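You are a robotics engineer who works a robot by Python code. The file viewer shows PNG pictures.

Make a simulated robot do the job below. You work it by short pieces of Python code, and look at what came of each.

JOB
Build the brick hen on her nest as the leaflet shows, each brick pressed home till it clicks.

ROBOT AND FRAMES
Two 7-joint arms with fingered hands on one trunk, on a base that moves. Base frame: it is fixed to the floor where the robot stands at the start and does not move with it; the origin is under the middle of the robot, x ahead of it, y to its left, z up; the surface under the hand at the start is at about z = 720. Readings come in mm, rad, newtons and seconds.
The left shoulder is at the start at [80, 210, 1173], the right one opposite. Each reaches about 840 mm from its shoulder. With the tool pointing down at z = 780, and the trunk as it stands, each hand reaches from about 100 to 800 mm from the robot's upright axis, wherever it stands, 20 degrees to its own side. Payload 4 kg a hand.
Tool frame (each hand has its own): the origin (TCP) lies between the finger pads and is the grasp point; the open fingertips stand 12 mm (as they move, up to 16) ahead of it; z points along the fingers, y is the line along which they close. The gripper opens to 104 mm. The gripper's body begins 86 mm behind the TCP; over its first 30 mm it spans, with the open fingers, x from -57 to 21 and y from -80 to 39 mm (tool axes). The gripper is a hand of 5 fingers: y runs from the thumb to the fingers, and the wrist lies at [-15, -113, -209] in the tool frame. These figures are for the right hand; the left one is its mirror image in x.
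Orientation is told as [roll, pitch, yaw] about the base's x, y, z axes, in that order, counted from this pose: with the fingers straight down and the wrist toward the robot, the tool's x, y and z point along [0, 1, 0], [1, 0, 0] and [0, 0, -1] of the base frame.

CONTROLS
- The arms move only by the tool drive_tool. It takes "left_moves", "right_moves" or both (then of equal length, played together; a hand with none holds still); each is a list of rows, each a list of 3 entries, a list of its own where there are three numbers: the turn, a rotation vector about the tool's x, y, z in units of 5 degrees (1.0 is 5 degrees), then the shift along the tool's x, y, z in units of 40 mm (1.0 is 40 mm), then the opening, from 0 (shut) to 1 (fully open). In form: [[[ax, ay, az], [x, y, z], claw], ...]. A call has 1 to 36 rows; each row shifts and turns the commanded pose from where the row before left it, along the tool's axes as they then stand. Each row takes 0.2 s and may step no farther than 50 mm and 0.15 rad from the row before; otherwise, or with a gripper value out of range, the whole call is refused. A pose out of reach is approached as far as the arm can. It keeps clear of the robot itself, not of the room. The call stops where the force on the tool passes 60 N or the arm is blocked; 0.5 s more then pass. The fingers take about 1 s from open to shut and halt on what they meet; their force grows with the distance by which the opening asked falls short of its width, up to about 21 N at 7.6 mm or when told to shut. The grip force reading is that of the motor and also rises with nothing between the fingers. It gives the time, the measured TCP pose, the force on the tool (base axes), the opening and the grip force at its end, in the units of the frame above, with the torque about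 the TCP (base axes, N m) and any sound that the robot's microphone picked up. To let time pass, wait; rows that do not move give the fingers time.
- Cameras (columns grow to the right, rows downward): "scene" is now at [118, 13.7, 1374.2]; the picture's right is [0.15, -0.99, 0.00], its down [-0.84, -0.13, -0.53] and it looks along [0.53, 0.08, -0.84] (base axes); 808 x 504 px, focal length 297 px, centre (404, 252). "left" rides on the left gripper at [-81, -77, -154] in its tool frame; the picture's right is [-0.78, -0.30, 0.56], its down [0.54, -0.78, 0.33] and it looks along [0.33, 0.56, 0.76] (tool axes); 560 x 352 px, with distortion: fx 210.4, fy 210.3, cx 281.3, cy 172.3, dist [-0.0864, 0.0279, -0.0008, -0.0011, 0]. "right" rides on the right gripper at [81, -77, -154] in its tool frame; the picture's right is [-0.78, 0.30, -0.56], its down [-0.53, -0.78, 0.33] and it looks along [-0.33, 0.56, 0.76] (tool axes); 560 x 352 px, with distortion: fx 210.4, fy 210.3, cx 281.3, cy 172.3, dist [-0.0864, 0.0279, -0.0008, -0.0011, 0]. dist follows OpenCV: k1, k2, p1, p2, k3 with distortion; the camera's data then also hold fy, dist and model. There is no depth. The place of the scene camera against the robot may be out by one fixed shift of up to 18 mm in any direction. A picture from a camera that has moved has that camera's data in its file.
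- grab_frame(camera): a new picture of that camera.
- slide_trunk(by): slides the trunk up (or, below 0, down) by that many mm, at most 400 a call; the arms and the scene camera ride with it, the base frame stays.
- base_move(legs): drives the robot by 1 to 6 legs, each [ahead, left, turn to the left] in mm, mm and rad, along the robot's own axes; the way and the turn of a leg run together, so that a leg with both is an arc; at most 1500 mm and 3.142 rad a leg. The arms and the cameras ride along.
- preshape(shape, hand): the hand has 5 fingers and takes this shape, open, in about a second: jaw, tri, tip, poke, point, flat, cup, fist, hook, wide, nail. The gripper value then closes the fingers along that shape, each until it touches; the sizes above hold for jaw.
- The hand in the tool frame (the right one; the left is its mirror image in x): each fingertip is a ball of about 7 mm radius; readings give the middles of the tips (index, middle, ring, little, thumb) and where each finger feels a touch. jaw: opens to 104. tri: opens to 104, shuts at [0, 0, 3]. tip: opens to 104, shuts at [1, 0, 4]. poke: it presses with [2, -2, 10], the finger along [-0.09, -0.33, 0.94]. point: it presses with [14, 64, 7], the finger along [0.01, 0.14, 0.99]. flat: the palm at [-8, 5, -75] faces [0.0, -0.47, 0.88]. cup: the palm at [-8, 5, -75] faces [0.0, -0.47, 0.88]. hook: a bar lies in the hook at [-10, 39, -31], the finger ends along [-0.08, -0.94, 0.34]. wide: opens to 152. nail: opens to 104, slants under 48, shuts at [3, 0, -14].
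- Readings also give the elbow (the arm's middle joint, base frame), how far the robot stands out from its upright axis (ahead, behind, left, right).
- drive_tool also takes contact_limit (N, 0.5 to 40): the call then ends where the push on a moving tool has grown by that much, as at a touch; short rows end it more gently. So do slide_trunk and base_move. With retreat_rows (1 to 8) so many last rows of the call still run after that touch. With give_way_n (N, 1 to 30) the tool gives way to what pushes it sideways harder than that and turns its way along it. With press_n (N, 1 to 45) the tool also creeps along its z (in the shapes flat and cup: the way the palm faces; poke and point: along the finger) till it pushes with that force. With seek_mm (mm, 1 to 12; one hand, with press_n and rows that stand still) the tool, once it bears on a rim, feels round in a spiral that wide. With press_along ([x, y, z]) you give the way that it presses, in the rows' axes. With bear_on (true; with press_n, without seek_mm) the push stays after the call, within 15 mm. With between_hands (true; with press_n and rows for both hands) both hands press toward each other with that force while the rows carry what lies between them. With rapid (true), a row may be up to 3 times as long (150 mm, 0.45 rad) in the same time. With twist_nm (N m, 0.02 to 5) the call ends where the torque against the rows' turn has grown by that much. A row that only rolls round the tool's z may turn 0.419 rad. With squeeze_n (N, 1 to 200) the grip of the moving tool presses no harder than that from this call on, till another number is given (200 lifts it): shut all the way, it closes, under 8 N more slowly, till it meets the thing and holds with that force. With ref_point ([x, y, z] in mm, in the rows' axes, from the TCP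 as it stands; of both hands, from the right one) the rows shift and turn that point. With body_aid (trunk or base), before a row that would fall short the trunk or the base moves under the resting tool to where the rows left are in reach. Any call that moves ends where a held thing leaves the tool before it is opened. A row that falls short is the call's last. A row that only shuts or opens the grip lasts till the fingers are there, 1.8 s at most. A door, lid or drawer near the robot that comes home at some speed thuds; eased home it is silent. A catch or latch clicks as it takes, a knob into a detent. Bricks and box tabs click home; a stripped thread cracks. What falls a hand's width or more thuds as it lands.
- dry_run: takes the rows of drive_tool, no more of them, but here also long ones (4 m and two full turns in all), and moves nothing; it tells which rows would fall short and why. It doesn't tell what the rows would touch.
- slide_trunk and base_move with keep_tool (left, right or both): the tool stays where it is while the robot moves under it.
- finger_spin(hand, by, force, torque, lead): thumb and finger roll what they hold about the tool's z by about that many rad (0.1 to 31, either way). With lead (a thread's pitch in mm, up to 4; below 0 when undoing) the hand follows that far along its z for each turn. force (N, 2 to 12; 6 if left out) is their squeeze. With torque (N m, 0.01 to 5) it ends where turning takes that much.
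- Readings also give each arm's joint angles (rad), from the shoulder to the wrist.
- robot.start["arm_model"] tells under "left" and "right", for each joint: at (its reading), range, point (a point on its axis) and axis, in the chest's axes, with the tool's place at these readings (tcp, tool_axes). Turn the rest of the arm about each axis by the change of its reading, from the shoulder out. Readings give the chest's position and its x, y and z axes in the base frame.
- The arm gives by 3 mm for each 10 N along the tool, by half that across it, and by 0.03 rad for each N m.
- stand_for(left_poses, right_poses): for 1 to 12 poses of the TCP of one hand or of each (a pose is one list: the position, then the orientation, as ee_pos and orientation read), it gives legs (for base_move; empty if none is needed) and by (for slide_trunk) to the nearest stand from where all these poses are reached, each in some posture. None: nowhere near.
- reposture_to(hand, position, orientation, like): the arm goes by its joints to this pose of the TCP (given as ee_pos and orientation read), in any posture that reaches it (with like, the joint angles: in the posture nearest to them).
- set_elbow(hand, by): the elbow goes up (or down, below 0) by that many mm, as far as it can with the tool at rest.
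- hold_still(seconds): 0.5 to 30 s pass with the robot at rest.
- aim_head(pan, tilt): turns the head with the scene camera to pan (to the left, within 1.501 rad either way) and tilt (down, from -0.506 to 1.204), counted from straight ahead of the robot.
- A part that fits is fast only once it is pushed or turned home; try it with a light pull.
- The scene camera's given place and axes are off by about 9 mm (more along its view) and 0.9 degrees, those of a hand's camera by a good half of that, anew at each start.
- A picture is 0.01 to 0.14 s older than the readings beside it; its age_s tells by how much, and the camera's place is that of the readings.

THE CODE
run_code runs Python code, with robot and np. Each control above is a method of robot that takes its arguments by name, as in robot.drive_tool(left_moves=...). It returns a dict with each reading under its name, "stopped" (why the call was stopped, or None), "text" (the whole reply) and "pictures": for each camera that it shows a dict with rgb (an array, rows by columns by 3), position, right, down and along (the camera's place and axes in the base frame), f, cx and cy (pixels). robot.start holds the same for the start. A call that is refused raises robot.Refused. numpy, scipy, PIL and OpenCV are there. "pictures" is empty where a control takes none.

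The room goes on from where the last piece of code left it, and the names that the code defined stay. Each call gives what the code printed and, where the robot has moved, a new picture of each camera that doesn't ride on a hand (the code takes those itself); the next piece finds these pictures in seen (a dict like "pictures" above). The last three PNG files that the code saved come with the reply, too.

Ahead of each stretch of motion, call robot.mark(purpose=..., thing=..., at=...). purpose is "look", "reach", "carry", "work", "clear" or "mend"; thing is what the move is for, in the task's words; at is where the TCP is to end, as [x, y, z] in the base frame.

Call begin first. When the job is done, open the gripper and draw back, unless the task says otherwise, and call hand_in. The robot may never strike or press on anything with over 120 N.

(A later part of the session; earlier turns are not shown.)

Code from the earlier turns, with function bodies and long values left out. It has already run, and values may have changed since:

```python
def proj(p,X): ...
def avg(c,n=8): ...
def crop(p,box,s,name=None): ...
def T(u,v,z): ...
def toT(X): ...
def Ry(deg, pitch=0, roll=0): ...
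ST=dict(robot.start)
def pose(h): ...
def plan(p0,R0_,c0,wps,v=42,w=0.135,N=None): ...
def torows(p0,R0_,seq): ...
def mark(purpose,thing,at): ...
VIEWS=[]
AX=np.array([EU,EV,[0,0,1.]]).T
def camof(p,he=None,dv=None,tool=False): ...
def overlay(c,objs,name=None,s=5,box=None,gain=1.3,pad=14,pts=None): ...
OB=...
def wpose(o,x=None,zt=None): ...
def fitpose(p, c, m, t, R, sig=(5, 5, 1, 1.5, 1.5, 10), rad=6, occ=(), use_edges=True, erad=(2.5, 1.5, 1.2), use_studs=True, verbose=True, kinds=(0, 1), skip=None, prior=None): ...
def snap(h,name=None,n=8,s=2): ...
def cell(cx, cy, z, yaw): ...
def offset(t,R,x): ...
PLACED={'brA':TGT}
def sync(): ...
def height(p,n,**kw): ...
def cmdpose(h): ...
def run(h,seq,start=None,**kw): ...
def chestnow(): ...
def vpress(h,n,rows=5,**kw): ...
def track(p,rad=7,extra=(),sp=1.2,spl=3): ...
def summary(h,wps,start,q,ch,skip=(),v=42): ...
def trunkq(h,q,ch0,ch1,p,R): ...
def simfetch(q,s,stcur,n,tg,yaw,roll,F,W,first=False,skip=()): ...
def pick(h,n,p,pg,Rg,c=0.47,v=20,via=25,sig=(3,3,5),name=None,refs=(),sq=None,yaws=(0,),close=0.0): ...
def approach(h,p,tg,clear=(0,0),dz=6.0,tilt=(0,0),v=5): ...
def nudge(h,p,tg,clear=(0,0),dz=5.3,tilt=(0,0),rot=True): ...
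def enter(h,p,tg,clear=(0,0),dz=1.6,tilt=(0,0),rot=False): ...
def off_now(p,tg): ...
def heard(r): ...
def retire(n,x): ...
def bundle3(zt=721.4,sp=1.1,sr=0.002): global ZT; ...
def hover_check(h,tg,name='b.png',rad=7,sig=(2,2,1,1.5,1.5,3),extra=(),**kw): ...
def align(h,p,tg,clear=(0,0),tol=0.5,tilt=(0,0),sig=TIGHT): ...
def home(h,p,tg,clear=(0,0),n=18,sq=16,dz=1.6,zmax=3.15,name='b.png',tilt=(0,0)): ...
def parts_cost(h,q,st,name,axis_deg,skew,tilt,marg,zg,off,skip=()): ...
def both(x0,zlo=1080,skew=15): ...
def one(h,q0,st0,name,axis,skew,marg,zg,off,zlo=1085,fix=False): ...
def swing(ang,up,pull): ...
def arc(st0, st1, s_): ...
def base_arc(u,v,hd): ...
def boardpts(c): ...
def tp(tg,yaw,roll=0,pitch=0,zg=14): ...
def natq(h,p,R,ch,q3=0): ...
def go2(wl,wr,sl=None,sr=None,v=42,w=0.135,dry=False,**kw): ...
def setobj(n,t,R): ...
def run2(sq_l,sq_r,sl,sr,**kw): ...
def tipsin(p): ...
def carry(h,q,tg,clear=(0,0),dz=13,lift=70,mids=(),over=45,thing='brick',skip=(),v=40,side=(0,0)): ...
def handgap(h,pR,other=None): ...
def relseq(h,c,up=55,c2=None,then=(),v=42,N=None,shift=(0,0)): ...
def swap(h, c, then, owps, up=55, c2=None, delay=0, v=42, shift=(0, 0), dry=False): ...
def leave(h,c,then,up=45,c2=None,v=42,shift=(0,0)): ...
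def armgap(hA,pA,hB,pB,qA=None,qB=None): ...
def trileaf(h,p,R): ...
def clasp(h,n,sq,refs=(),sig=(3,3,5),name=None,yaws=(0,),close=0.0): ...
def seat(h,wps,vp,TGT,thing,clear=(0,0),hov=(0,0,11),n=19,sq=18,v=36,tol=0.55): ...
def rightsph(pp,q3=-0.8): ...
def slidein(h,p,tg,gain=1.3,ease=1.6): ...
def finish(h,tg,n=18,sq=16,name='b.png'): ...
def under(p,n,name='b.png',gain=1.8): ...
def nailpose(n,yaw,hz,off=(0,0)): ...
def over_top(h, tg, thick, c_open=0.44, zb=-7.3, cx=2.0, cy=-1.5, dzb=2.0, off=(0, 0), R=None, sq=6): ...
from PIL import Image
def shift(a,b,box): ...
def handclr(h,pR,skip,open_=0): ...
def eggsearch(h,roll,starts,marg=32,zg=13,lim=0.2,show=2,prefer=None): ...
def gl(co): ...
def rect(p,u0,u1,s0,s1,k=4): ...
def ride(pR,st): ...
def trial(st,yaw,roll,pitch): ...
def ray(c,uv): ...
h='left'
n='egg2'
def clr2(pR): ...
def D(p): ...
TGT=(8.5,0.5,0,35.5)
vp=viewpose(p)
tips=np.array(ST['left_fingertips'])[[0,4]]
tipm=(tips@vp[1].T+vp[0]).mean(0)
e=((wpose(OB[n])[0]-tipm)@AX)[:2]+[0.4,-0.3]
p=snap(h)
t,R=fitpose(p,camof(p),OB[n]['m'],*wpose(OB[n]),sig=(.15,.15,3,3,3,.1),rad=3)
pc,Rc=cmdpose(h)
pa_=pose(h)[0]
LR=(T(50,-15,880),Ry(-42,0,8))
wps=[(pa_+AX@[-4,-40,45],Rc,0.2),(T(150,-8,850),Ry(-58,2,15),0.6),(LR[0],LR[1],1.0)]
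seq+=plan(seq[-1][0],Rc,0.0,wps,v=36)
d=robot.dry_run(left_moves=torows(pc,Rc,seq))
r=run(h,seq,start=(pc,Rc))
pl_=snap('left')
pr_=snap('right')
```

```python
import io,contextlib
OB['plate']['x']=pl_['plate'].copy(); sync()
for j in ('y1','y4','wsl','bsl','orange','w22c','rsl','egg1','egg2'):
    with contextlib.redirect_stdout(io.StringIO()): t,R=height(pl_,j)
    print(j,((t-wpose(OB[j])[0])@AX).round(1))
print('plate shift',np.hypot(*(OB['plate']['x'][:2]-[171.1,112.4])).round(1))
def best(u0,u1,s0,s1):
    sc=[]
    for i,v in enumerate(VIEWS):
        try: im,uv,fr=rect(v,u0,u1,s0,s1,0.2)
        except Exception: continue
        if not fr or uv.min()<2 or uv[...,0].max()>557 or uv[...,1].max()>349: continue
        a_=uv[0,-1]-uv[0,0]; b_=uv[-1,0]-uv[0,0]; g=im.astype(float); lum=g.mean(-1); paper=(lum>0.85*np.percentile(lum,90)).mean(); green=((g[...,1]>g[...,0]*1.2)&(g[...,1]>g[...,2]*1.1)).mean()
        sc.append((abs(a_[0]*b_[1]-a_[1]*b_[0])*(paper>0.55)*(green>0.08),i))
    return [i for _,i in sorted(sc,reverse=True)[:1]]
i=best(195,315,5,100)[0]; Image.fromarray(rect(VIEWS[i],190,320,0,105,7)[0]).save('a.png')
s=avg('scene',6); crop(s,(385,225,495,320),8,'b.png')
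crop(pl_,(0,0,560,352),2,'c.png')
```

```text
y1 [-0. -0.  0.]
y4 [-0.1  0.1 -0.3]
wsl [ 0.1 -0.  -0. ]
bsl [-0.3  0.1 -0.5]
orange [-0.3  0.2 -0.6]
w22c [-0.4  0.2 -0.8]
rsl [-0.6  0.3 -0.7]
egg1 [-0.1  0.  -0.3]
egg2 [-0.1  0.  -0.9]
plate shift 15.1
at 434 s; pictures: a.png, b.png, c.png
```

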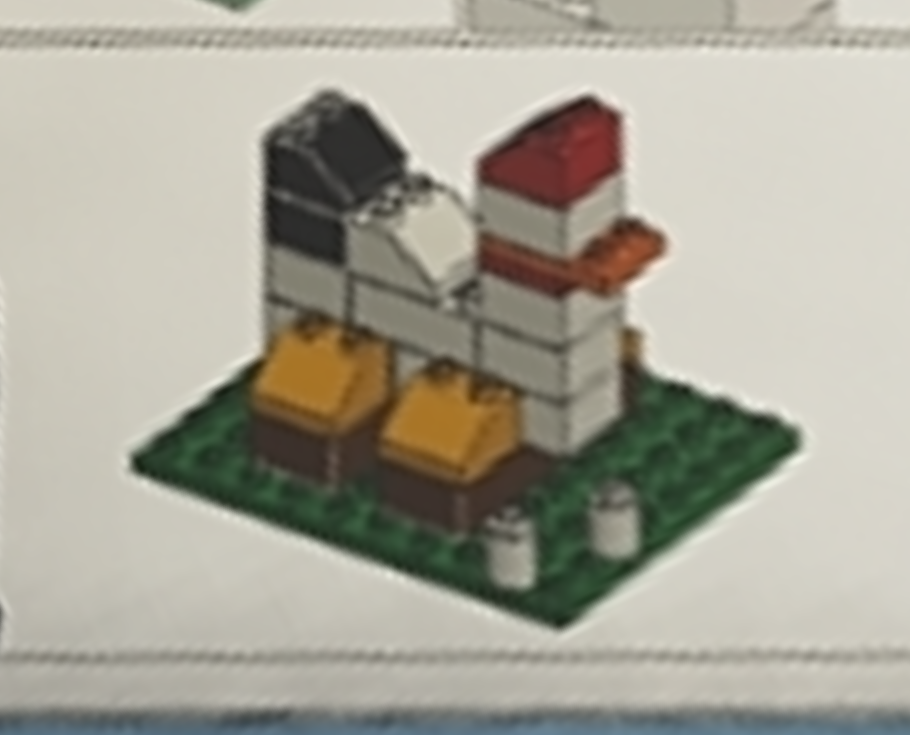

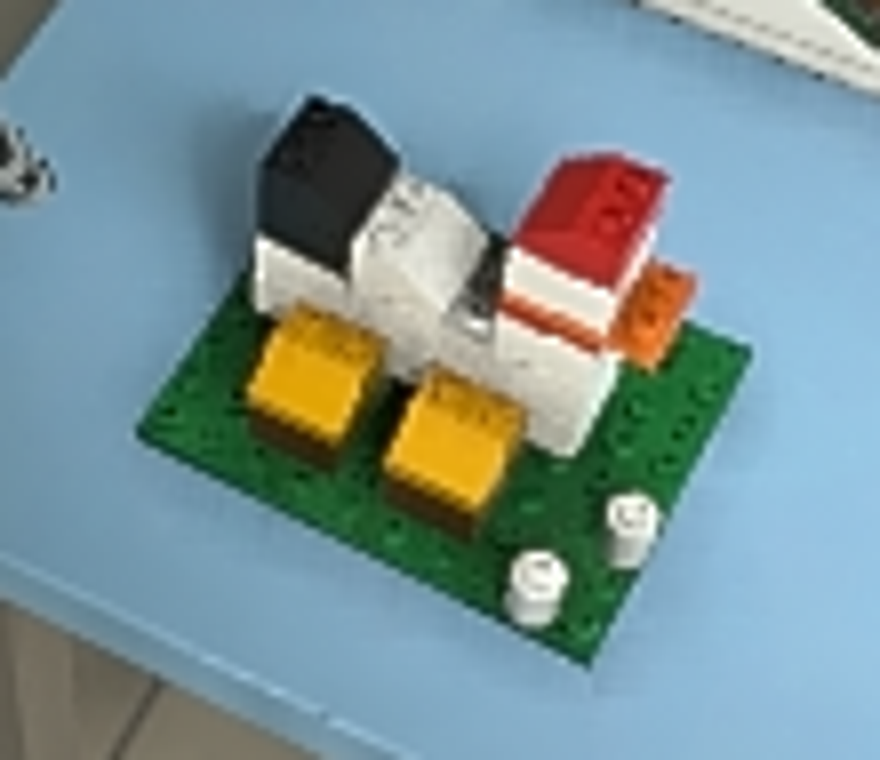

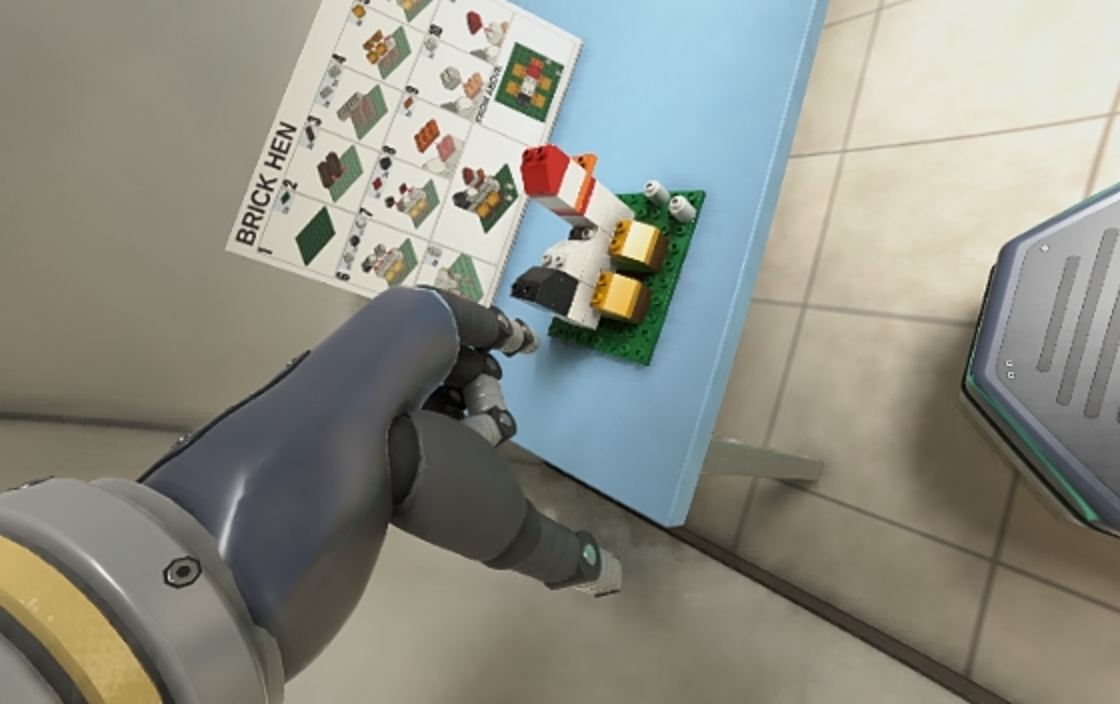

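Request:
hand_in()

```text
Handed in.
```

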